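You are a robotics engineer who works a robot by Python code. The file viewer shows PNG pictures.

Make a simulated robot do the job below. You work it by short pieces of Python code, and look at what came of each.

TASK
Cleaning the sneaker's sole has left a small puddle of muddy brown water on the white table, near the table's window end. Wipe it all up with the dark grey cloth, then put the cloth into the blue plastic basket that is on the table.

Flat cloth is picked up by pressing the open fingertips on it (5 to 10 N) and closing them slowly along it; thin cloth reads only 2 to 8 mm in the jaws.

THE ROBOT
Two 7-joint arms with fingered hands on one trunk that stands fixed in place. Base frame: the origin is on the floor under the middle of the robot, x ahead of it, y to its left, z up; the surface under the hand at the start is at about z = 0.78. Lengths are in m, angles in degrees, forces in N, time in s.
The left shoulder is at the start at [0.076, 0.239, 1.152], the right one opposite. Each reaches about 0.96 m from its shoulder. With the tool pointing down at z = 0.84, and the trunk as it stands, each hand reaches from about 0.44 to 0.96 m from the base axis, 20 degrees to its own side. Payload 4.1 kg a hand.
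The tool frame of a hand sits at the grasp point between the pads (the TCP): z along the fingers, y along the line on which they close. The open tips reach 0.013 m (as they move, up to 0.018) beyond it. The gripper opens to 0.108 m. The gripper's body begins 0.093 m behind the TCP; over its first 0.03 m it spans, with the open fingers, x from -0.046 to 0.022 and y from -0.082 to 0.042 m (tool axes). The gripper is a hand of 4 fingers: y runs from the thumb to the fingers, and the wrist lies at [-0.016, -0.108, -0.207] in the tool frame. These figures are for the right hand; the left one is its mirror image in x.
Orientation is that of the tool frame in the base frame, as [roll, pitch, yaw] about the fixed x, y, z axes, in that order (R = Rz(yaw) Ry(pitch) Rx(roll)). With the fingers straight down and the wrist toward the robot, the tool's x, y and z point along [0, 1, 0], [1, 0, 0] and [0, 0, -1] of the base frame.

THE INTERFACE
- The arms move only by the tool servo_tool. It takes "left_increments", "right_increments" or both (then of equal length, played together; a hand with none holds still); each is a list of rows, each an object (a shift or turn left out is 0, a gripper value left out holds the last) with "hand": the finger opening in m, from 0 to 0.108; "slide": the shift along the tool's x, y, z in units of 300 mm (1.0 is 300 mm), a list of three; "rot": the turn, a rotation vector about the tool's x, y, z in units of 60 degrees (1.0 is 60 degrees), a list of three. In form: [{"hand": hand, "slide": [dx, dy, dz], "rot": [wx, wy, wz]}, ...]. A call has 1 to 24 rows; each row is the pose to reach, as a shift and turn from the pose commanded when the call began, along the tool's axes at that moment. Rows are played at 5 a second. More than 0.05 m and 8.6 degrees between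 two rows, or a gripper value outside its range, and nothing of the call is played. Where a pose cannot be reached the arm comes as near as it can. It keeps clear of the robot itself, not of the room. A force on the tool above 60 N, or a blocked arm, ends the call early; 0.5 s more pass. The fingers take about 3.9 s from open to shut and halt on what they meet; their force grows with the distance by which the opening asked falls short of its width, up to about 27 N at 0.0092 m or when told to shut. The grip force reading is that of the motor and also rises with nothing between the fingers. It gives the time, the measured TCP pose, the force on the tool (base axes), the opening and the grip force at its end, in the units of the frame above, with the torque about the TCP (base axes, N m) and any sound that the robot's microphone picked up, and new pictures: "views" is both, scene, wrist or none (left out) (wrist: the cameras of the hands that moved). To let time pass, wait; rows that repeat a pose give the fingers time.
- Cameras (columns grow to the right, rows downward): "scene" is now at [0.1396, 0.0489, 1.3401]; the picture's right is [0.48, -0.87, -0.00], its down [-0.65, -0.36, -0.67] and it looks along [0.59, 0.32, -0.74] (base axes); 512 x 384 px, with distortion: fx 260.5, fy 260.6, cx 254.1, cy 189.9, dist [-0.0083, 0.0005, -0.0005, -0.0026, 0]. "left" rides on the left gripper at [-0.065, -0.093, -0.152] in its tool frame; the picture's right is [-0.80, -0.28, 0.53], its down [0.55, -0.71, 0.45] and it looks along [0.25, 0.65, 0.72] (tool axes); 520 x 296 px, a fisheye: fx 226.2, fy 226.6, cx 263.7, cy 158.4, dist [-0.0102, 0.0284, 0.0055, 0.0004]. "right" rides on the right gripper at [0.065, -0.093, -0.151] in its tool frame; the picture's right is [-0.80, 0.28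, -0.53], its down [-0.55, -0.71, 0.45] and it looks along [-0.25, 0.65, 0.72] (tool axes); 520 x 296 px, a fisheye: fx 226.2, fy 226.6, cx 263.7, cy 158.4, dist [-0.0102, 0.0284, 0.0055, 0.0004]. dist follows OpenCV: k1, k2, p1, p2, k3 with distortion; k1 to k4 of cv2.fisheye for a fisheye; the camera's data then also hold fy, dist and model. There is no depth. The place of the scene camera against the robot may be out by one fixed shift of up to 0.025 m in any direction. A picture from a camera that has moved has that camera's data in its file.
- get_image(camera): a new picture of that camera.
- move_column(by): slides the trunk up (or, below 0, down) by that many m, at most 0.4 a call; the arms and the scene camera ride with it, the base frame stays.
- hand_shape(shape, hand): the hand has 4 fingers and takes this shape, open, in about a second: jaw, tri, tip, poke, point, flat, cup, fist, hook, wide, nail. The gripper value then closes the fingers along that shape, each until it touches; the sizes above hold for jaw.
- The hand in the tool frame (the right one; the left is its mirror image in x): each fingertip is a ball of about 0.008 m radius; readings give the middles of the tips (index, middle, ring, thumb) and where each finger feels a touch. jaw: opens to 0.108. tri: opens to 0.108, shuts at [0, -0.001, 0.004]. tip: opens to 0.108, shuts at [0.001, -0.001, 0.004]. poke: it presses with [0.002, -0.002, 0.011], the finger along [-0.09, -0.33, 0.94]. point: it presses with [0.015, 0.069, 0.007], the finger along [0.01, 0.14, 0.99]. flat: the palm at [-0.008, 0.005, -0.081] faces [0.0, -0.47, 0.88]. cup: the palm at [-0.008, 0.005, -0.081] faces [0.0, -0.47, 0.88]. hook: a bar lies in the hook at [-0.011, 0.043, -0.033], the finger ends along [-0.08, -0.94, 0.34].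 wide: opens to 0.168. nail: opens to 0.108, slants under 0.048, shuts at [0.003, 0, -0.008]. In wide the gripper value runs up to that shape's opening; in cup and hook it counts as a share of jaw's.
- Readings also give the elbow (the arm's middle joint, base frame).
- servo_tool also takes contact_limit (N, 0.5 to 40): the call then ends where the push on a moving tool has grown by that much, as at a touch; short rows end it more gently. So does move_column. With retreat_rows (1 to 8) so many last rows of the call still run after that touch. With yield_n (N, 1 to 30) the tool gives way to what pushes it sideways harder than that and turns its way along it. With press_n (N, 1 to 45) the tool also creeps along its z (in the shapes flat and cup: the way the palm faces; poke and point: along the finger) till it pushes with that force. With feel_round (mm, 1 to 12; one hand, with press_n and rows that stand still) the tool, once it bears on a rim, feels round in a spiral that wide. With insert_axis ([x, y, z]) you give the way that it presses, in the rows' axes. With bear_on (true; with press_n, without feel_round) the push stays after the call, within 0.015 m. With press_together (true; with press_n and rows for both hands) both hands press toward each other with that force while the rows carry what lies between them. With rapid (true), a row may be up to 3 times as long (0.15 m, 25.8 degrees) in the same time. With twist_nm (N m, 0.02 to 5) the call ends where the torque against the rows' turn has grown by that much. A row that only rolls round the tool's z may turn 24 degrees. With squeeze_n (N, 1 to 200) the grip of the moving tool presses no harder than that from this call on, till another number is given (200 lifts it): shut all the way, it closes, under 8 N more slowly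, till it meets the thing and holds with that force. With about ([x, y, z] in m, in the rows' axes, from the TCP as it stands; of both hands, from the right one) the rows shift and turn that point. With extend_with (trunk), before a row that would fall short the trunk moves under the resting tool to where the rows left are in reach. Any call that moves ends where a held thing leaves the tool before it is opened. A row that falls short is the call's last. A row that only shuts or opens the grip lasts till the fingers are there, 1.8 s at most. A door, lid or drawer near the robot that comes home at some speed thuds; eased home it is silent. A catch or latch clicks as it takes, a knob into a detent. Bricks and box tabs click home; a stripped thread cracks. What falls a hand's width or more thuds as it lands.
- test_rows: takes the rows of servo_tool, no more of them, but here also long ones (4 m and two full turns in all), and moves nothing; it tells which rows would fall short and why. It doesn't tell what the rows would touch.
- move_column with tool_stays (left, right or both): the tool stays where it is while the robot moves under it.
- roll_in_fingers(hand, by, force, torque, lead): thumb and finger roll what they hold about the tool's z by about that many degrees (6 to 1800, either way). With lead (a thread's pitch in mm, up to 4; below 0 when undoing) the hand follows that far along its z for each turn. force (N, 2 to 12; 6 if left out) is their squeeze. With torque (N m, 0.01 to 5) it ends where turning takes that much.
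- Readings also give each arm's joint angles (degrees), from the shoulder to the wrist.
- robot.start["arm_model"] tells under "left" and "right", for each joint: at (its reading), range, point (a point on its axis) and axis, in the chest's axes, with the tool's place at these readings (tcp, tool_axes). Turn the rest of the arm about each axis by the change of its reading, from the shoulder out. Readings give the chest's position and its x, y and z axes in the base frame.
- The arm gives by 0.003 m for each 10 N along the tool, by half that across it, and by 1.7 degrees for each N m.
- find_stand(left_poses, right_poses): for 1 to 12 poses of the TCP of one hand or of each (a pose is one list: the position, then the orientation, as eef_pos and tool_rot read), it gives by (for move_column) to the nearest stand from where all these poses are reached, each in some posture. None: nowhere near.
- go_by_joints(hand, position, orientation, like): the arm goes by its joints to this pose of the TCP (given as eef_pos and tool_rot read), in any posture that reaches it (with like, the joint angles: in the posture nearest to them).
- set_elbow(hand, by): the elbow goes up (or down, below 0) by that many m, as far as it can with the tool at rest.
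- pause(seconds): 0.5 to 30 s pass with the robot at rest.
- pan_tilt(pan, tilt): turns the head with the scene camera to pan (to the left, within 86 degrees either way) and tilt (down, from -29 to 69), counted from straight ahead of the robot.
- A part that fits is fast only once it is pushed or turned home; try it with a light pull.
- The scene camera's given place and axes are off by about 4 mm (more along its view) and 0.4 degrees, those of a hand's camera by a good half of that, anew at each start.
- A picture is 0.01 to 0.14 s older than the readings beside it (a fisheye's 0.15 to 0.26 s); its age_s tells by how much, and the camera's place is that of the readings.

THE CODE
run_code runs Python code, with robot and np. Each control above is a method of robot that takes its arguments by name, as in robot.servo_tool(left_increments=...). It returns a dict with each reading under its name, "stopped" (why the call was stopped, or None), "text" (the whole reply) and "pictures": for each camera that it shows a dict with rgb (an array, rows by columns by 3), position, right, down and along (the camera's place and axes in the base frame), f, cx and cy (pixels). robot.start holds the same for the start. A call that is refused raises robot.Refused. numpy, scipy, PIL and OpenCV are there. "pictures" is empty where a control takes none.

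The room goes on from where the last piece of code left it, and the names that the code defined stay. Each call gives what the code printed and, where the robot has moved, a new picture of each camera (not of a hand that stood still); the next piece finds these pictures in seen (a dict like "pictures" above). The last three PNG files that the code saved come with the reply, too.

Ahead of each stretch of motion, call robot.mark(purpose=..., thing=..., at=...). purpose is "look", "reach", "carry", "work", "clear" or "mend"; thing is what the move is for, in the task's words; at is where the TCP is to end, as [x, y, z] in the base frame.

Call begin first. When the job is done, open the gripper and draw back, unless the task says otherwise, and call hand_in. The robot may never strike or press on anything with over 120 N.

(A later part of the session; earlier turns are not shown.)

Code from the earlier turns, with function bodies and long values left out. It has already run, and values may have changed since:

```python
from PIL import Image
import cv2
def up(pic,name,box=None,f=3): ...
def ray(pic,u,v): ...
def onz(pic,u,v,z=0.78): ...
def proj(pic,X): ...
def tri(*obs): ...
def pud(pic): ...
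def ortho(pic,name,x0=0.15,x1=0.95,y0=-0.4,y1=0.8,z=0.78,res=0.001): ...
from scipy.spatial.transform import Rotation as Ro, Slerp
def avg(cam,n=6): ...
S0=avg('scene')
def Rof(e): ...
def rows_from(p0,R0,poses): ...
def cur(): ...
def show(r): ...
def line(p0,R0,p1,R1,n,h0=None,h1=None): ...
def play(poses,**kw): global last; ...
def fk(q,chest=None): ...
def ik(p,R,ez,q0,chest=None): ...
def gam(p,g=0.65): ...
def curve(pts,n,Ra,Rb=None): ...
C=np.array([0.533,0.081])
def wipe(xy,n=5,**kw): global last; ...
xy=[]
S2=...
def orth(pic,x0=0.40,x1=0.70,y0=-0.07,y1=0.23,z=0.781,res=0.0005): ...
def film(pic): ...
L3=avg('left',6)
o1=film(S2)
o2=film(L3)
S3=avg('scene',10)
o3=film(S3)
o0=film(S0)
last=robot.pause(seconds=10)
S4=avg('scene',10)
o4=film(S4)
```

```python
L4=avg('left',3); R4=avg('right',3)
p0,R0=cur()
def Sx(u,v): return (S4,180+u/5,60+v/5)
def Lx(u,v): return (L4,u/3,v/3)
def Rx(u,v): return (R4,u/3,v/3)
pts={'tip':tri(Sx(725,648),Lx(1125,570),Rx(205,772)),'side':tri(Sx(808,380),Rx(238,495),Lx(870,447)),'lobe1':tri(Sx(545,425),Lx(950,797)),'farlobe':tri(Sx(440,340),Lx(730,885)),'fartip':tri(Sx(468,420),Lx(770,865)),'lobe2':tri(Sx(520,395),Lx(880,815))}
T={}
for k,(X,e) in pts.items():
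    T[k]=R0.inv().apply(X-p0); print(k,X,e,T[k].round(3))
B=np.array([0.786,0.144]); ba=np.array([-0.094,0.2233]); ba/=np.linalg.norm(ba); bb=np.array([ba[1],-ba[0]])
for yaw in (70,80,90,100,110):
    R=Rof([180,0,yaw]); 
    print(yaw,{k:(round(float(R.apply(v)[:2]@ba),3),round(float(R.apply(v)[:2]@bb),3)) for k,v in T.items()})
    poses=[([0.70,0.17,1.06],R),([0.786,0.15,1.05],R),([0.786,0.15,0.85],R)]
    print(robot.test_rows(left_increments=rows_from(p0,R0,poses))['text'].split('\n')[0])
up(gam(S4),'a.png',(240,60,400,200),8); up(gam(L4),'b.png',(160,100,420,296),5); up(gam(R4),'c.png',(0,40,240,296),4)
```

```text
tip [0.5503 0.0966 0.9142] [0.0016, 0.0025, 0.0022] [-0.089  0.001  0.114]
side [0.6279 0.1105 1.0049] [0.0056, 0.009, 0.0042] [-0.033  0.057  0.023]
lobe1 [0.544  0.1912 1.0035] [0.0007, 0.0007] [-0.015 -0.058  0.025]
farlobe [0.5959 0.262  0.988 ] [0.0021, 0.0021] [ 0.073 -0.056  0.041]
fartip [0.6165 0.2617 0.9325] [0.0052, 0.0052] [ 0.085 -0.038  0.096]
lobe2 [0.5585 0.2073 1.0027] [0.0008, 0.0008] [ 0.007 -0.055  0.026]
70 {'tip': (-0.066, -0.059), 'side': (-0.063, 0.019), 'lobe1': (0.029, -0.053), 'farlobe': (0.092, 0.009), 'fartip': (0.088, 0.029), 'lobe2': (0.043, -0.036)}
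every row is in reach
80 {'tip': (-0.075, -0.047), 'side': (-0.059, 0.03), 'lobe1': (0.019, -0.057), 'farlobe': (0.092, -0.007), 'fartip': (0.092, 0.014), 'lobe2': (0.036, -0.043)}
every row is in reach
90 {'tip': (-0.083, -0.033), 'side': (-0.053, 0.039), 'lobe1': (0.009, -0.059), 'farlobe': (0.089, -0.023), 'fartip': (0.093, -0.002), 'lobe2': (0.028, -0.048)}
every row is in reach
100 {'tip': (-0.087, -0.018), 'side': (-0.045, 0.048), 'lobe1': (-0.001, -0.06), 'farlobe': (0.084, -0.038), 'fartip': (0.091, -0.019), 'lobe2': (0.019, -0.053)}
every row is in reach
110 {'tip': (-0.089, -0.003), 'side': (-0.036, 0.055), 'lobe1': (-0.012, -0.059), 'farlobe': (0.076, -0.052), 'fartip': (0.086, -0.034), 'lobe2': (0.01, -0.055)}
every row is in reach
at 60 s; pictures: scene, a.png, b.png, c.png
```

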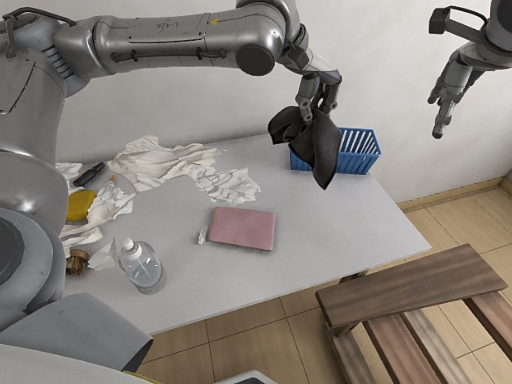

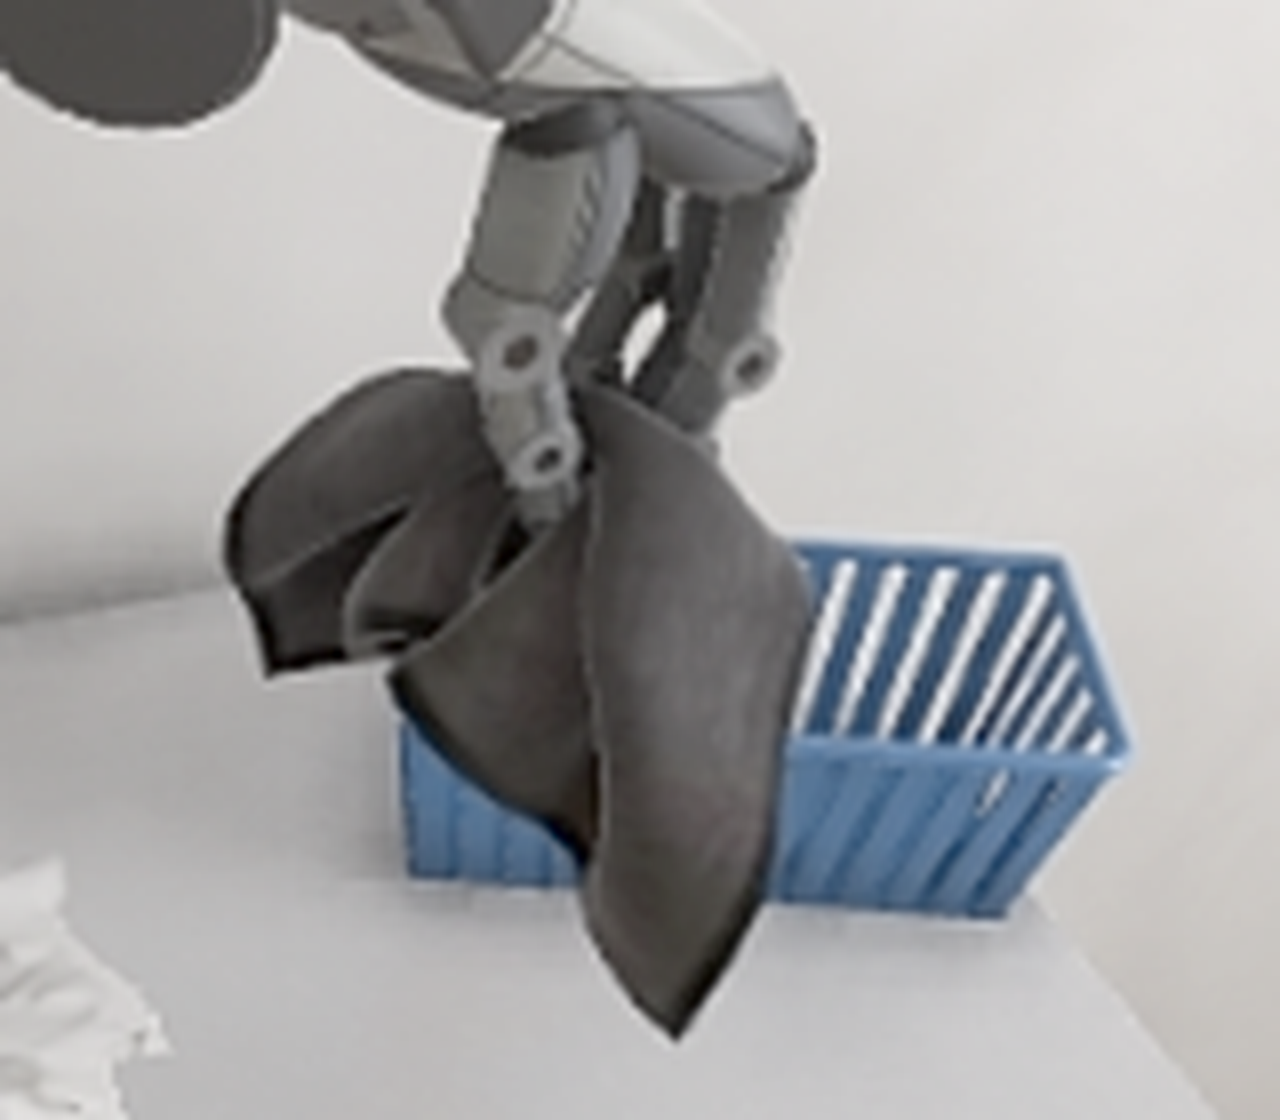

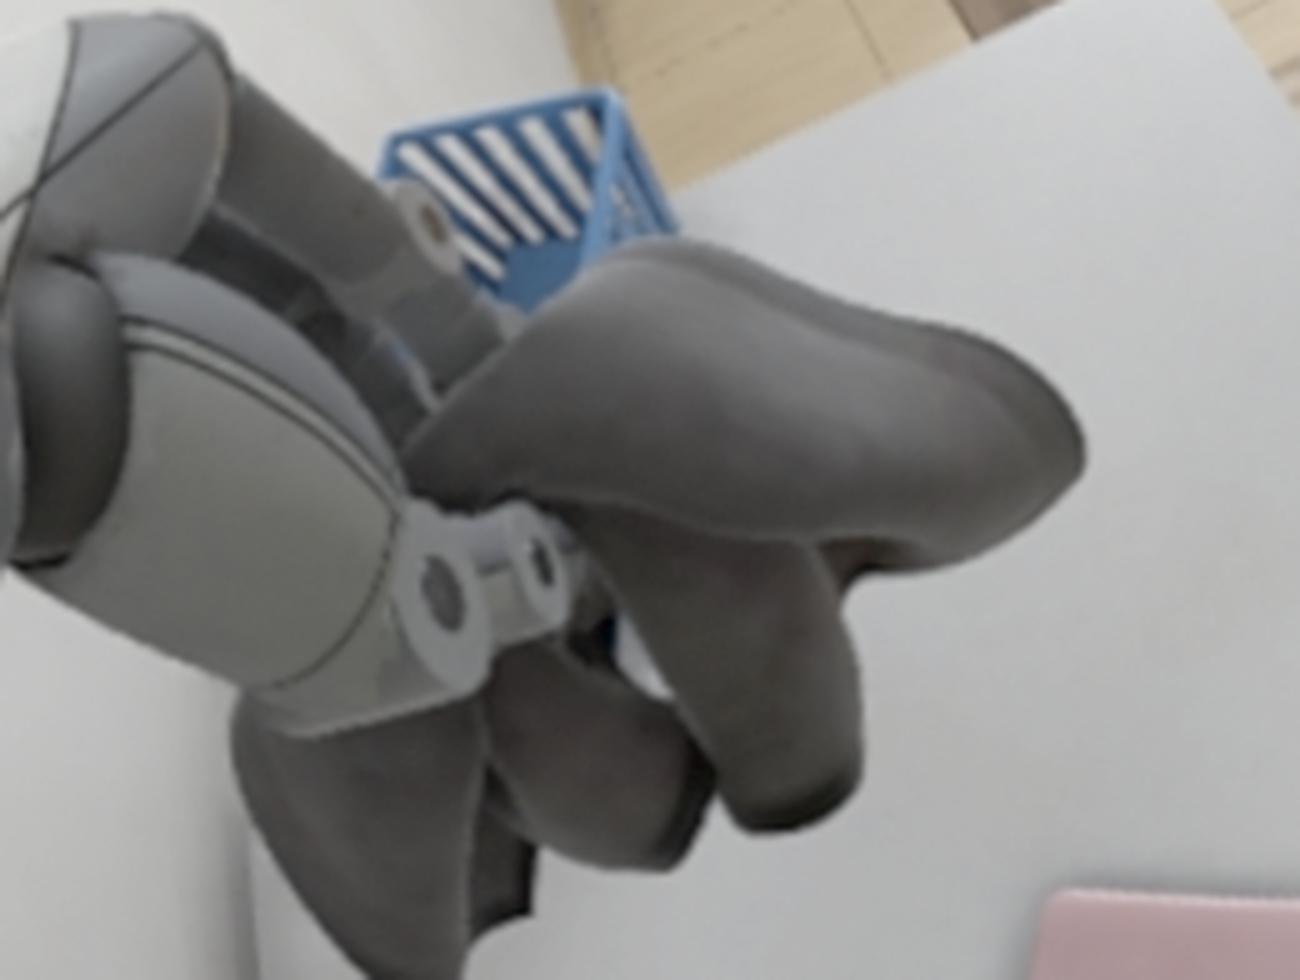

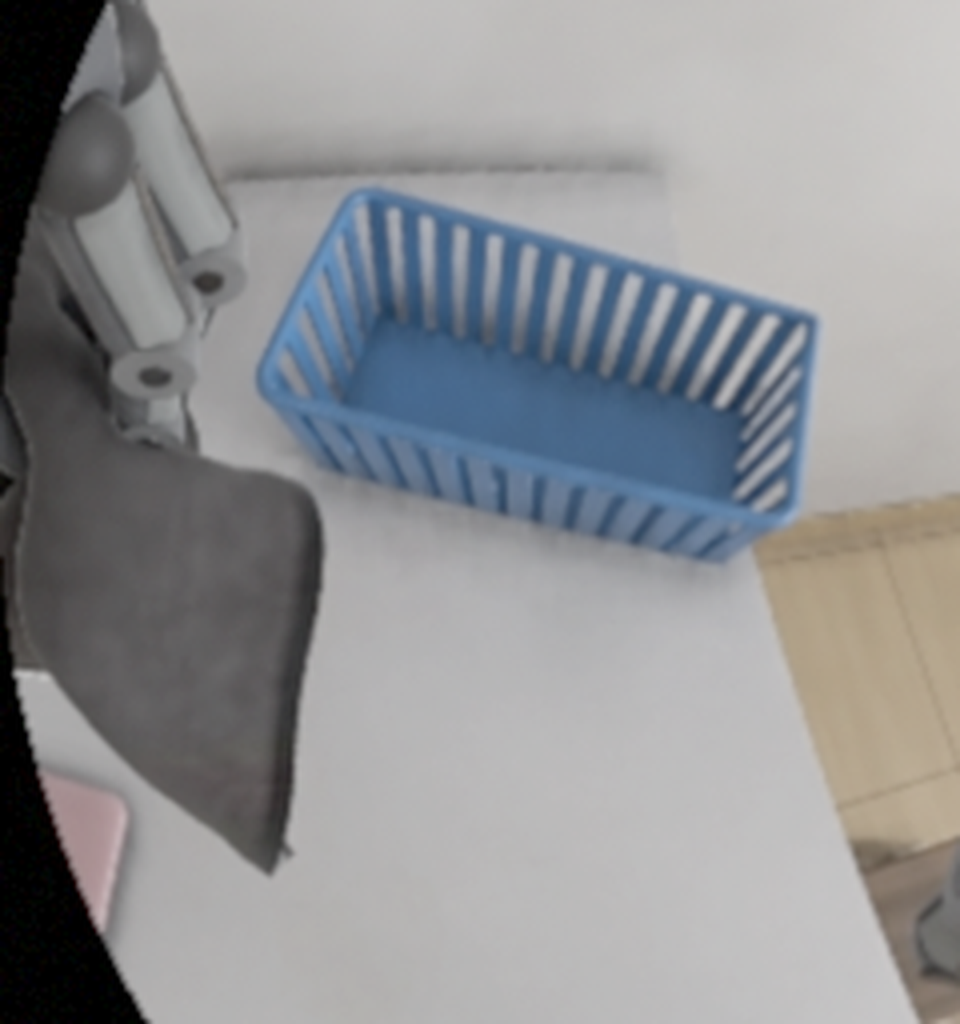

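```python
robot.mark(purpose='carry',thing='dark grey cloth',at=[0.786,0.144,0.85])
p0,R0=cur(); RB=Rof([180,0,93])
poses=curve([p0,[0.70,0.172,1.04],[0.775,0.15,1.03],[0.794,0.143,0.995],[0.794,0.143,0.945]],20,R0,RB)
# finish the turn before the cloth sinks into the rim
sl=Slerp([0,1],Ro.concatenate([R0,RB]))
poses=[(p,sl(0.5-0.5*np.cos(np.pi*min(1,(i+1)/14)))) for i,(p,_) in enumerate(poses)]
t=robot.test_rows(left_increments=rows_from(p0,R0,poses))['text']; print(t)
if 'every row' in t:
    r=play(poses,views='both')
    R5=avg('right',2)
    up(gam(last['pictures']['scene']),'a.png',(250,40,410,200),7); up(gam(last['pictures']['left']),'b.png',(160,80,440,296),5); up(gam(R5),'c.png',(20,0,260,220),5)
```

```text
every row is in reach
left fingertips at the last pose, as now bent (base frame): [[0.808, 0.136, 0.94], [0.806, 0.154, 0.94], [0.8, 0.171, 0.944], [0.787, 0.142, 0.942]]
{'stopped': None, 'time_s': 64.7, 'left_eef_pos': [0.7946, 0.1429, 0.9437], 'left_tool_rot': [179.9, -0.2, 93.0], 'left_force': [0.4, -0.3, 0.2], 'left_wrist_torque': [-0.02, -0.02, -0.13], 'left_opening': 0.008, 'left_grip_force': 27.5, 'left_joint angles': [73.1, 42.4, -66.0, 88.8, 48.7, -74.7, 66.8], 'left_elbow': [0.4382, 0.3911, 1.117], 'chest position': [0.0062, 0.0001, 1.1488]}
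at 65 s; pictures: scene, left, a.png, b.png, c.png
```

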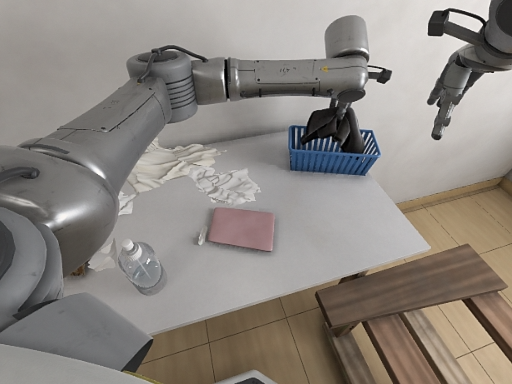

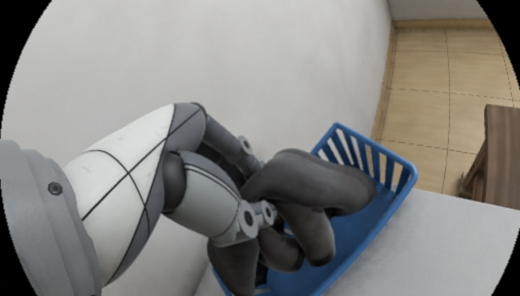

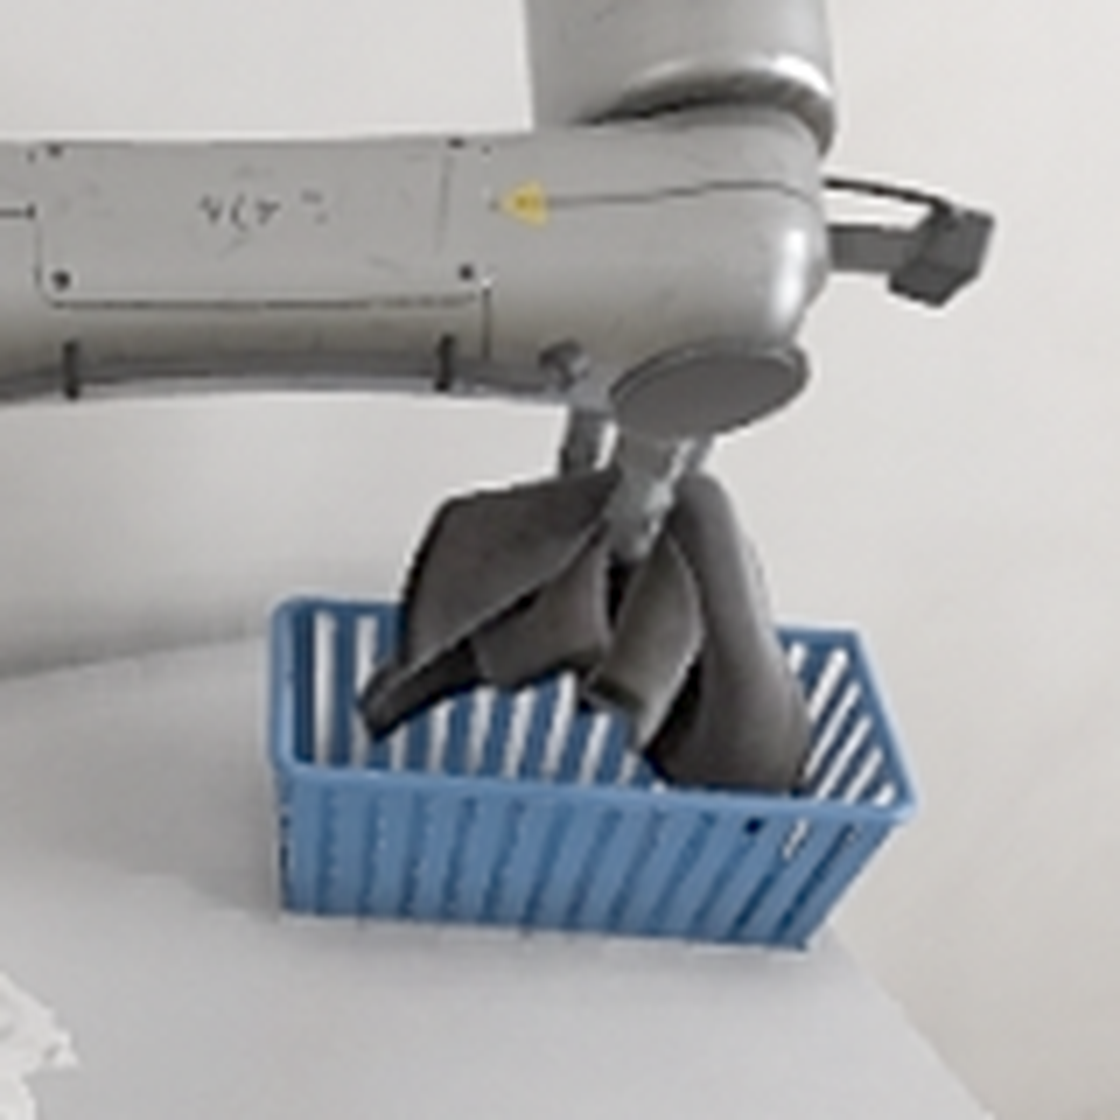

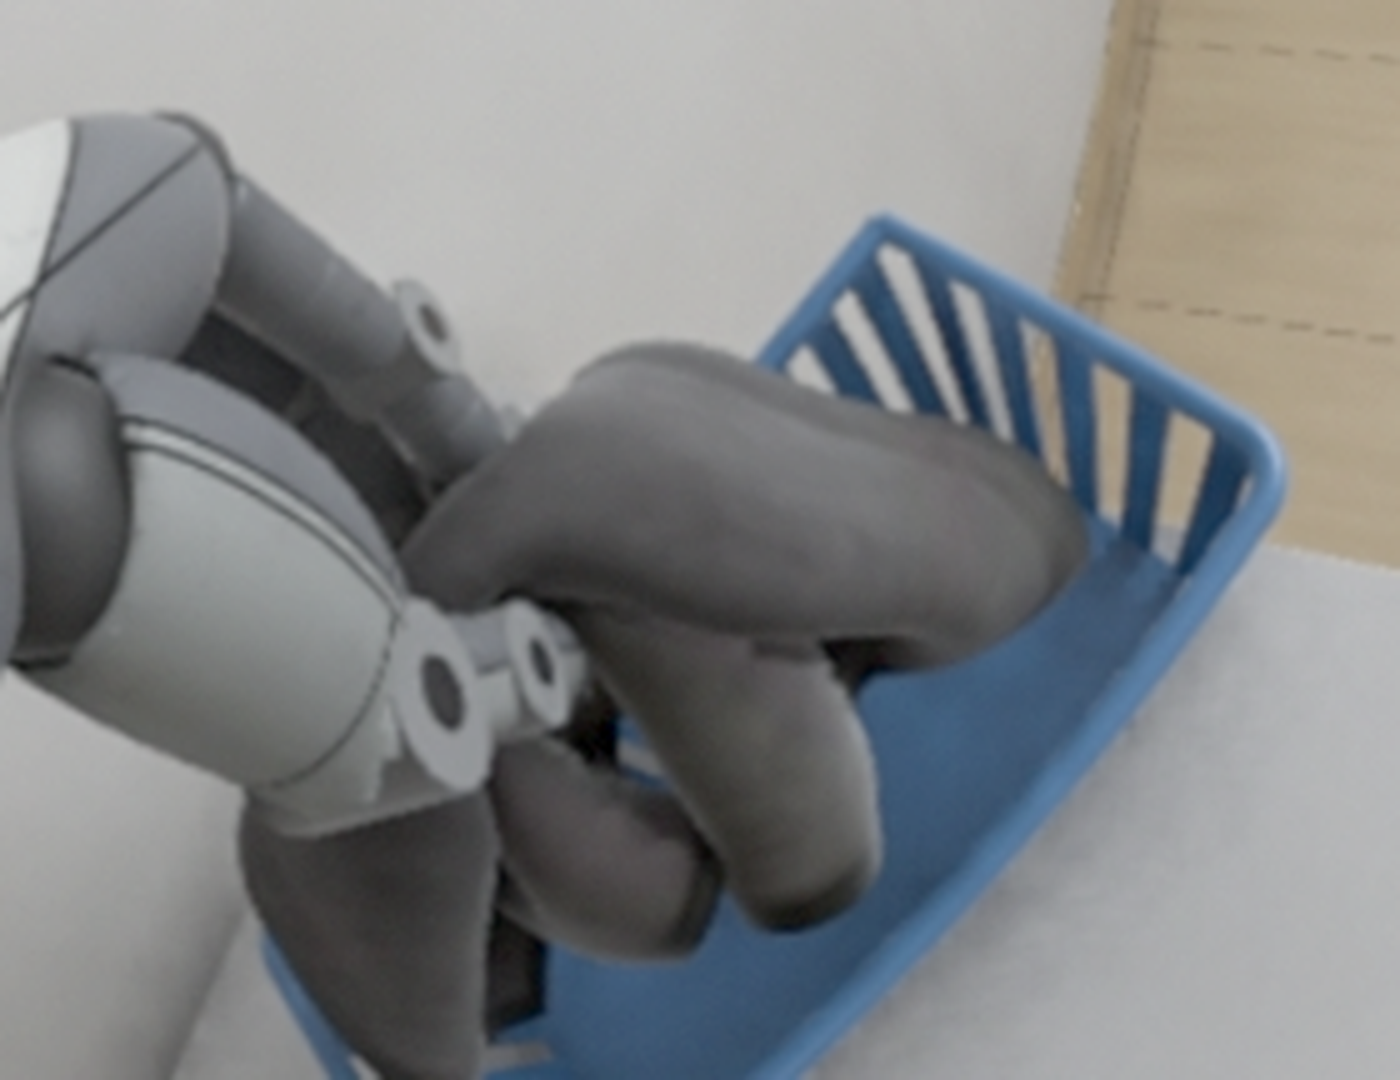

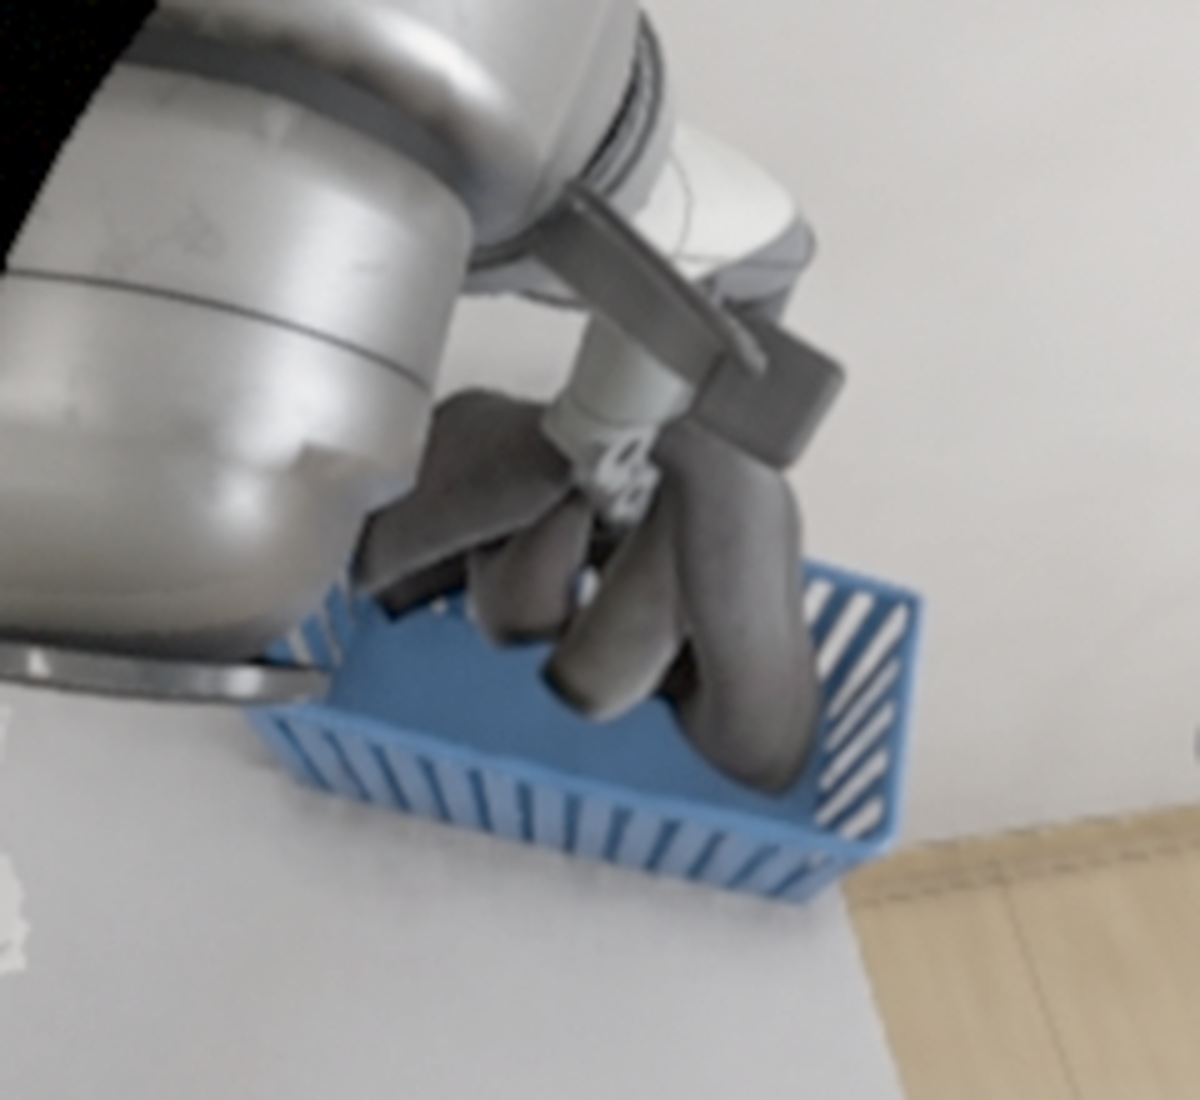

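```python
Lk=last['pictures']['left'];Sk=last['pictures']['scene']
print(tri((Lk,160+880/5,80+218/5),(Sk,250+855/7,40+635/7),(R5,20+920/5,595/5)),tri((Lk,160+1275/5,80+455/5),(Sk,250+912/7,40+808/7),(R5,20+890/5,845/5)))
p0,R0=cur(); RC=Rof([180,0,105])
poses=curve([p0,[0.791,0.142,0.90],[0.784,0.141,0.868],[0.782,0.14,0.845]],14,R0,RC)
r=play(poses,contact_limit=4,views='both')
R5=avg('right',2)
up(gam(last['pictures']['scene']),'a.png',(250,60,410,200),7); up(gam(last['pictures']['left']),'b.png',(160,60,480,296),4); up(gam(R5),'c.png',(20,20,260,220),5)
```

```text
(array([0.8795, 0.0543, 0.8804]), [0.0012, 0.0007, 0.001]) (array([0.7784, 0.0112, 0.8779]), [0.0024, 0.0015, 0.0016])
{'stopped': None, 'time_s': 70.4, 'left_eef_pos': [0.7807, 0.1383, 0.8452], 'left_tool_rot': [-179.8, 0.3, 105.0], 'left_force': [0.7, 0.2, -0.1], 'left_wrist_torque': [0.0, -0.01, -0.1], 'left_opening': 0.008, 'left_grip_force': 26.4, 'left_joint angles': [66.1, 37.2, -69.7, 86.3, 38.2, -76.5, 81.9], 'left_elbow': [0.4294, 0.3787, 1.0569], 'chest position': [0.0056, 0.0003, 1.1477]}
at 70 s; pictures: scene, left, a.png, b.png, c.png
```

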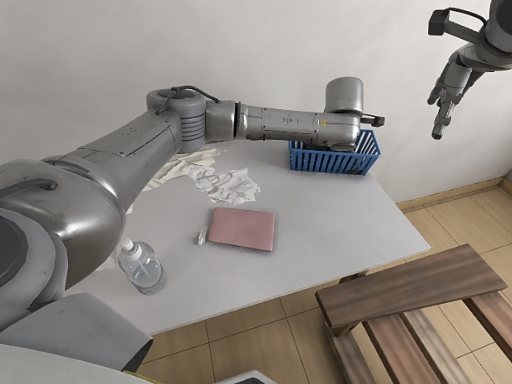

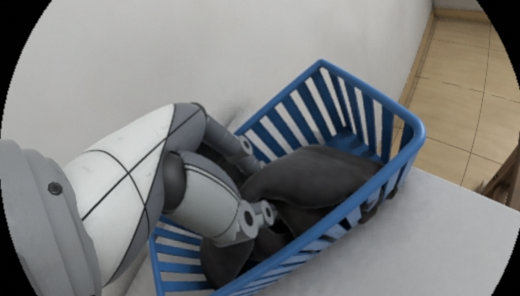

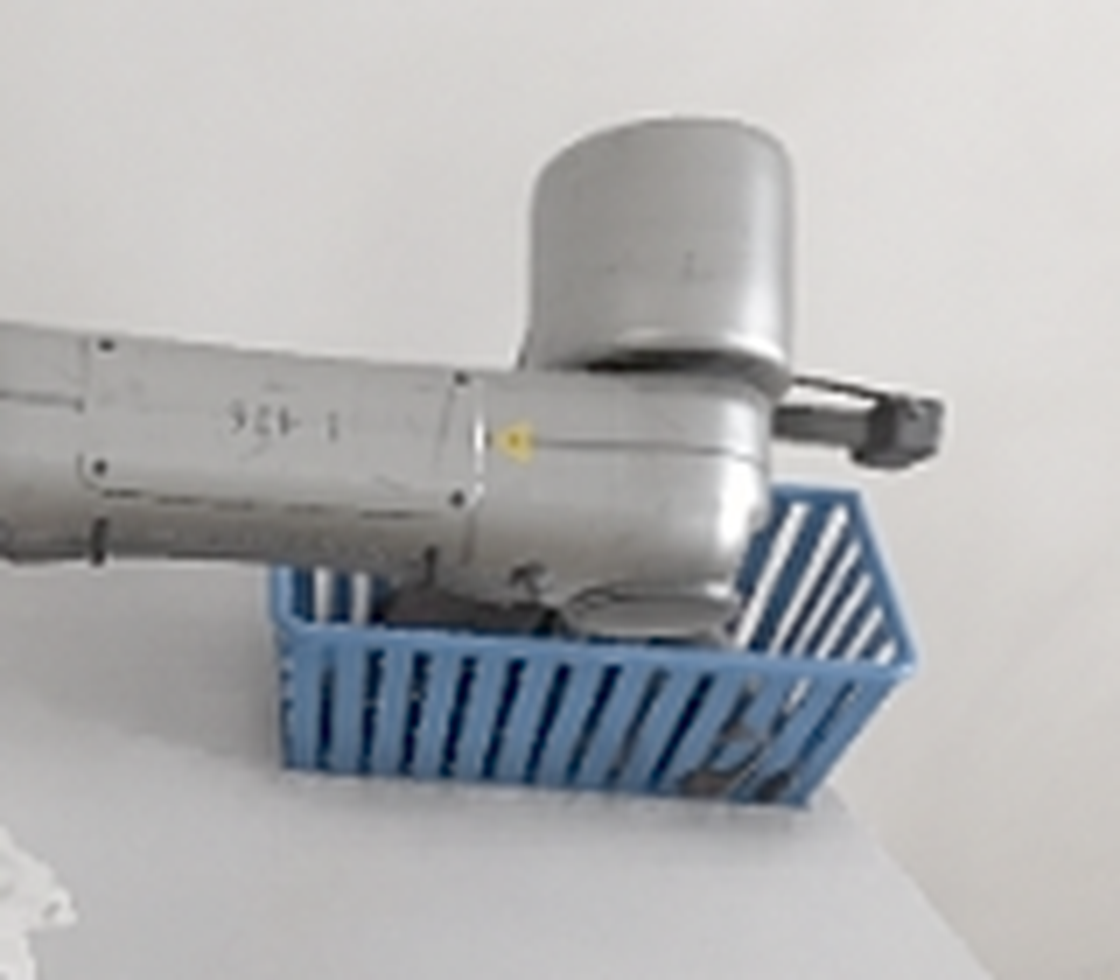

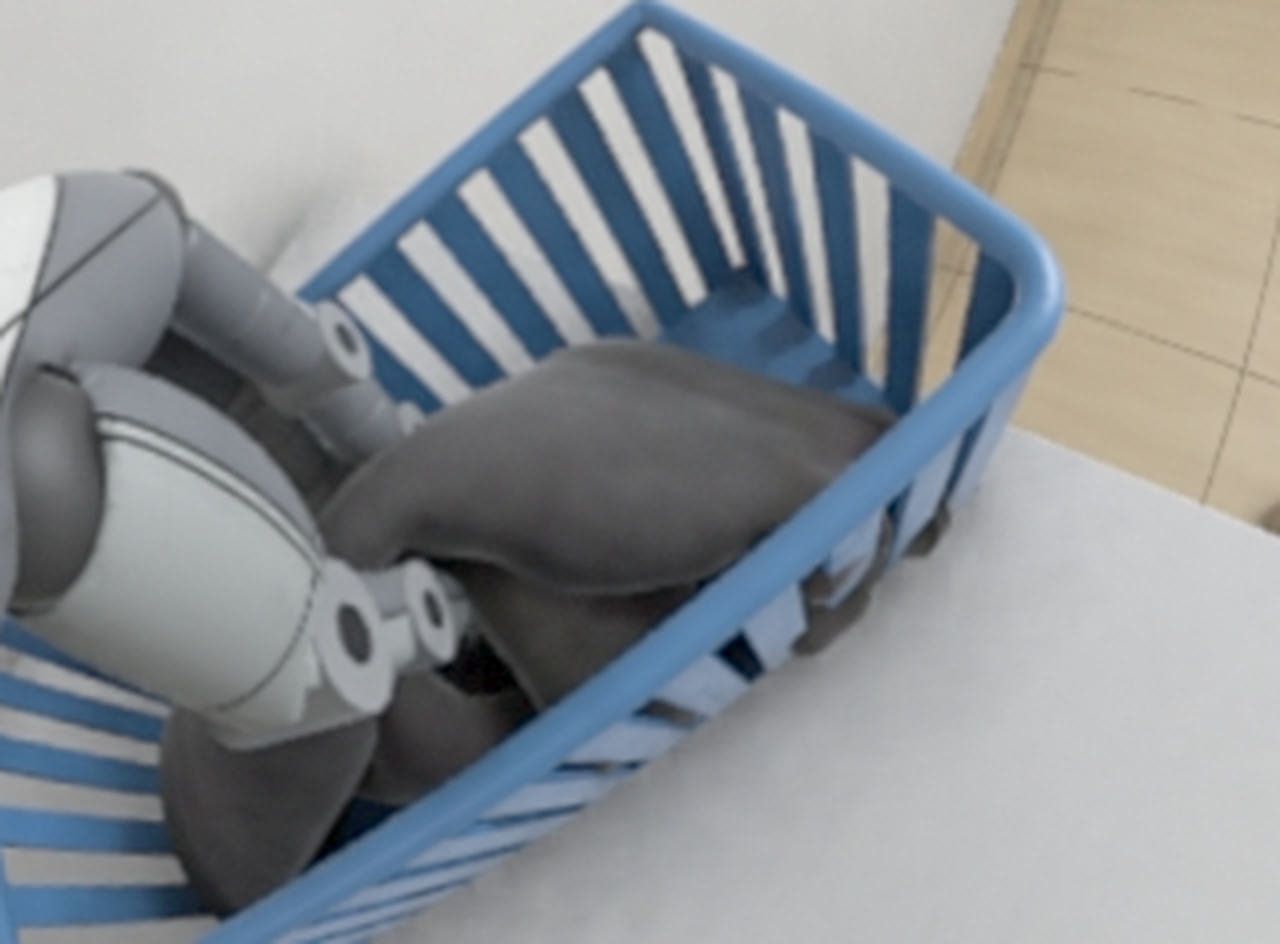

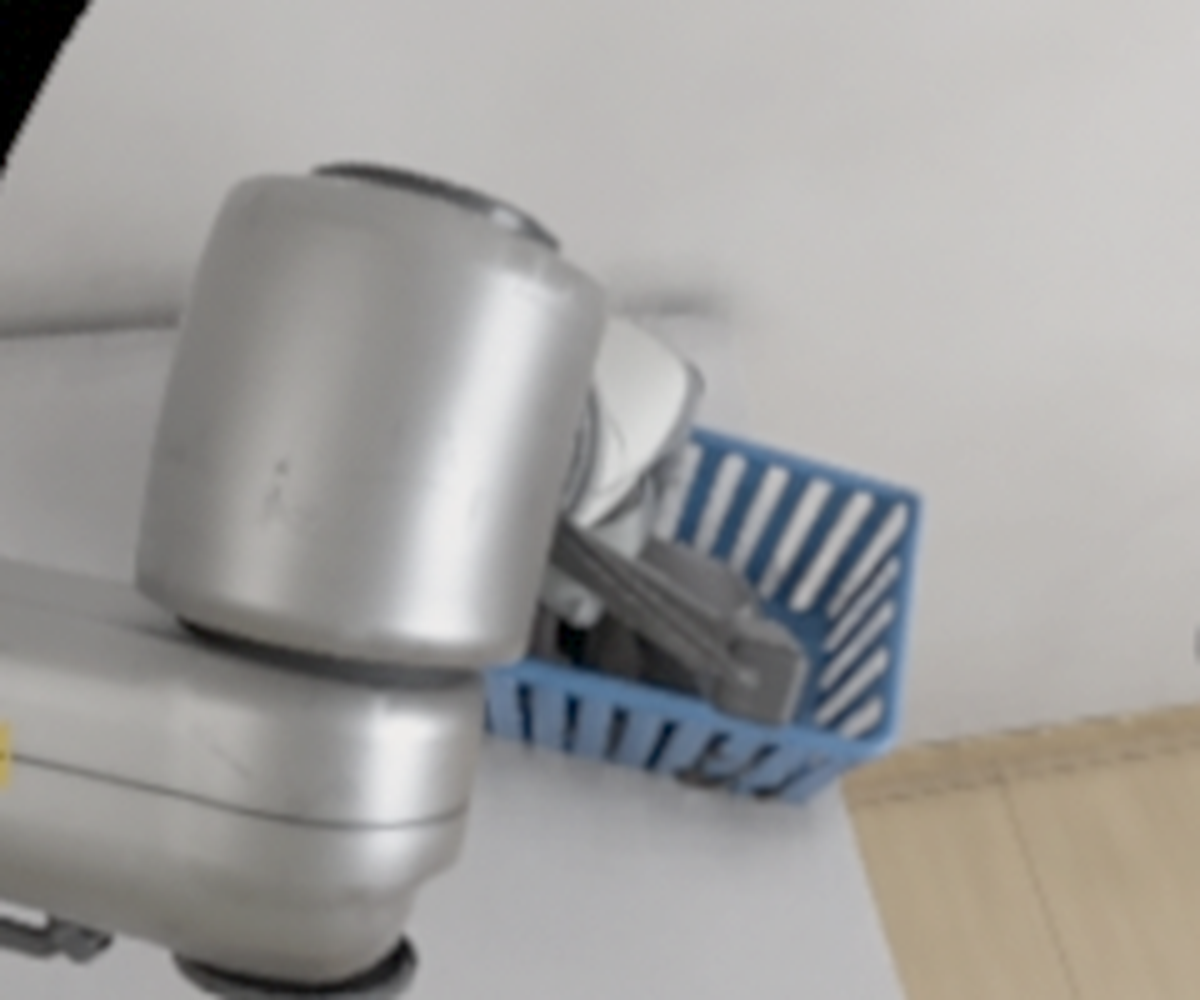

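```python
robot.mark(purpose='clear',thing='dark grey cloth',at=[0.66,0.26,1.06])
p0,R0=cur()
poses=[(p0,R0,h) for h in np.linspace(0.016,0.05,7)]+[(p0,R0,0.05)]
poses+=line(p0,R0,p0+[0,0.003,0.10],R0,10,0.05,0.062)
r=play(poses,views='both')
up(gam(last['pictures']['scene']),'a.png',(250,60,410,200),7); up(gam(last['pictures']['left']),'b.png',(160,60,480,296),4)
```

```text
{'stopped': None, 'time_s': 76.4, 'left_eef_pos': [0.7796, 0.1417, 0.946], 'left_tool_rot': [-179.8, 0.3, 105.1], 'left_force': [0.5, -0.5, -0.2], 'left_wrist_torque': [-0.01, -0.05, 0.0], 'left_opening': 0.0603, 'left_grip_force': 0.2, 'left_joint angles': [72.9, 40.8, -65.3, 90.8, 45.7, -84.1, 79.1], 'left_elbow': [0.4434, 0.3806, 1.1097], 'chest position': [0.0057, 0.0003, 1.1476]}
at 76 s; pictures: scene, left, a.png, b.png
```

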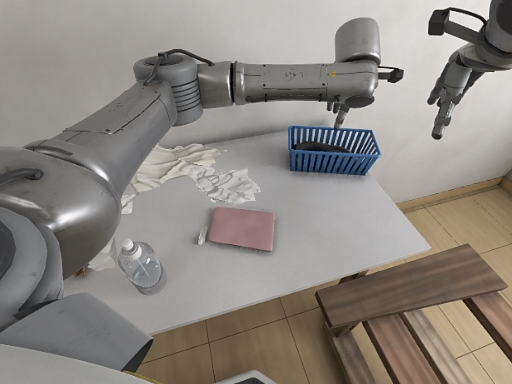

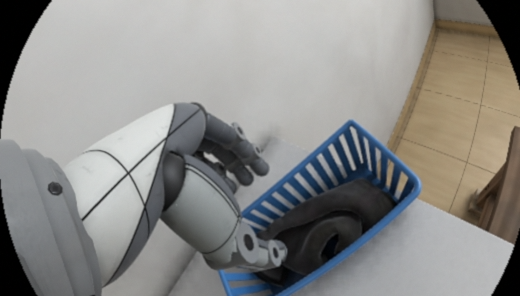

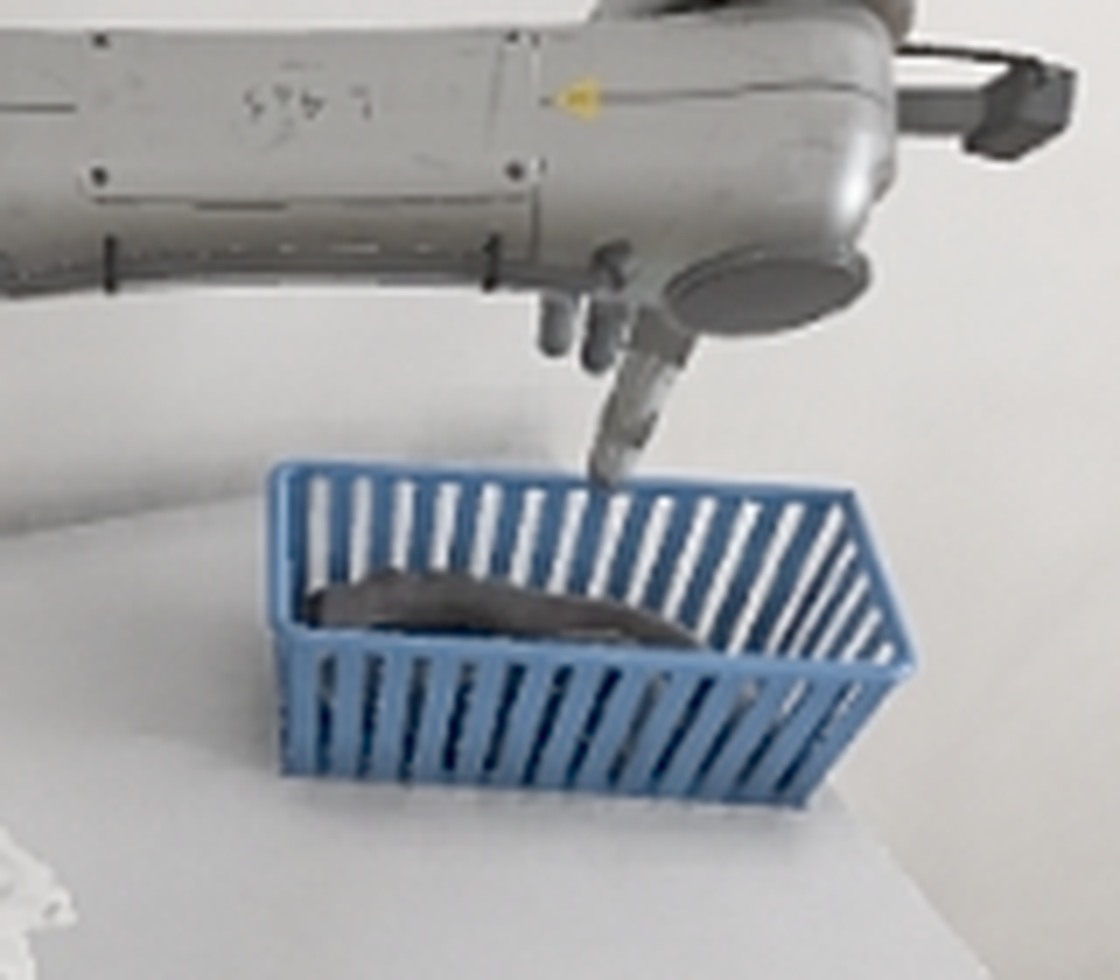

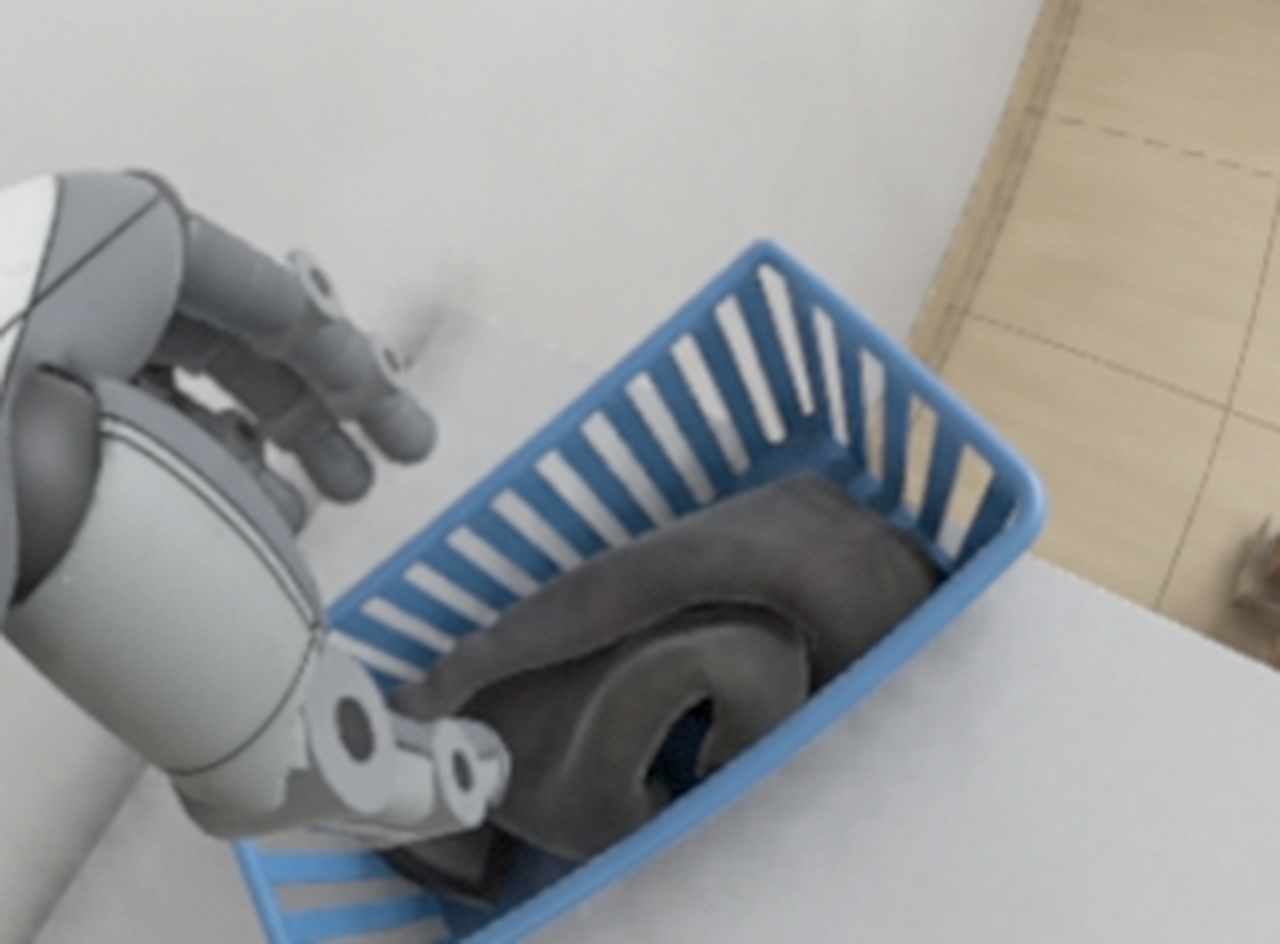

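```python
p0,R0=cur()
poses=line(p0,R0,[0.66,0.26,1.06],Rof([180,0,85]),11,0.062,0.108)
t=robot.test_rows(left_increments=rows_from(p0,R0,poses))['text']; print(t)
if 'every row' in t:
    r=play(poses)
    S6=avg('scene',8); L6=avg('left',6)
    Image.fromarray(np.hstack([o0,film(S6),film(L6)])).save('a.png')
    box=(0,110,440,340)
    a=Image.fromarray(S0['rgb']).crop(box).resize((1320,690),Image.LANCZOS); b=Image.fromarray(S6['rgb']).crop(box).resize((1320,690),Image.LANCZOS)
    w=Image.new('RGB',(1320,1380)); w.paste(a,(0,0)); w.paste(b,(0,690)); w.save('b.png')
    up(L6,'c.png',f=3)
```

```text
every row is in reach
left fingertips at the last pose, as now bent (base frame): [[0.698, 0.249, 1.055], [0.701, 0.267, 1.054], [0.703, 0.285, 1.06], [0.623, 0.268, 1.056]]
{'stopped': None, 'time_s': 79.0, 'left_eef_pos': [0.6611, 0.2604, 1.0586], 'left_tool_rot': [-180.0, 0.2, 84.9], 'left_force': [0.2, 0.2, -0.6], 'left_wrist_torque': [-0.02, 0.01, 0.0], 'left_opening': 0.1025, 'left_grip_force': 0.0, 'left_joint angles': [68.8, 70.2, -51.8, 119.0, 65.1, -79.1, 59.2], 'left_elbow': [0.3289, 0.5339, 1.1811], 'chest position': [0.0052, 0.0021, 1.1489]}
in/out [0.989 0.988 0.984]
in/out [0.988 0.987 0.988]
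at 79 s; pictures: scene, left, a.png, b.png, c.png
```

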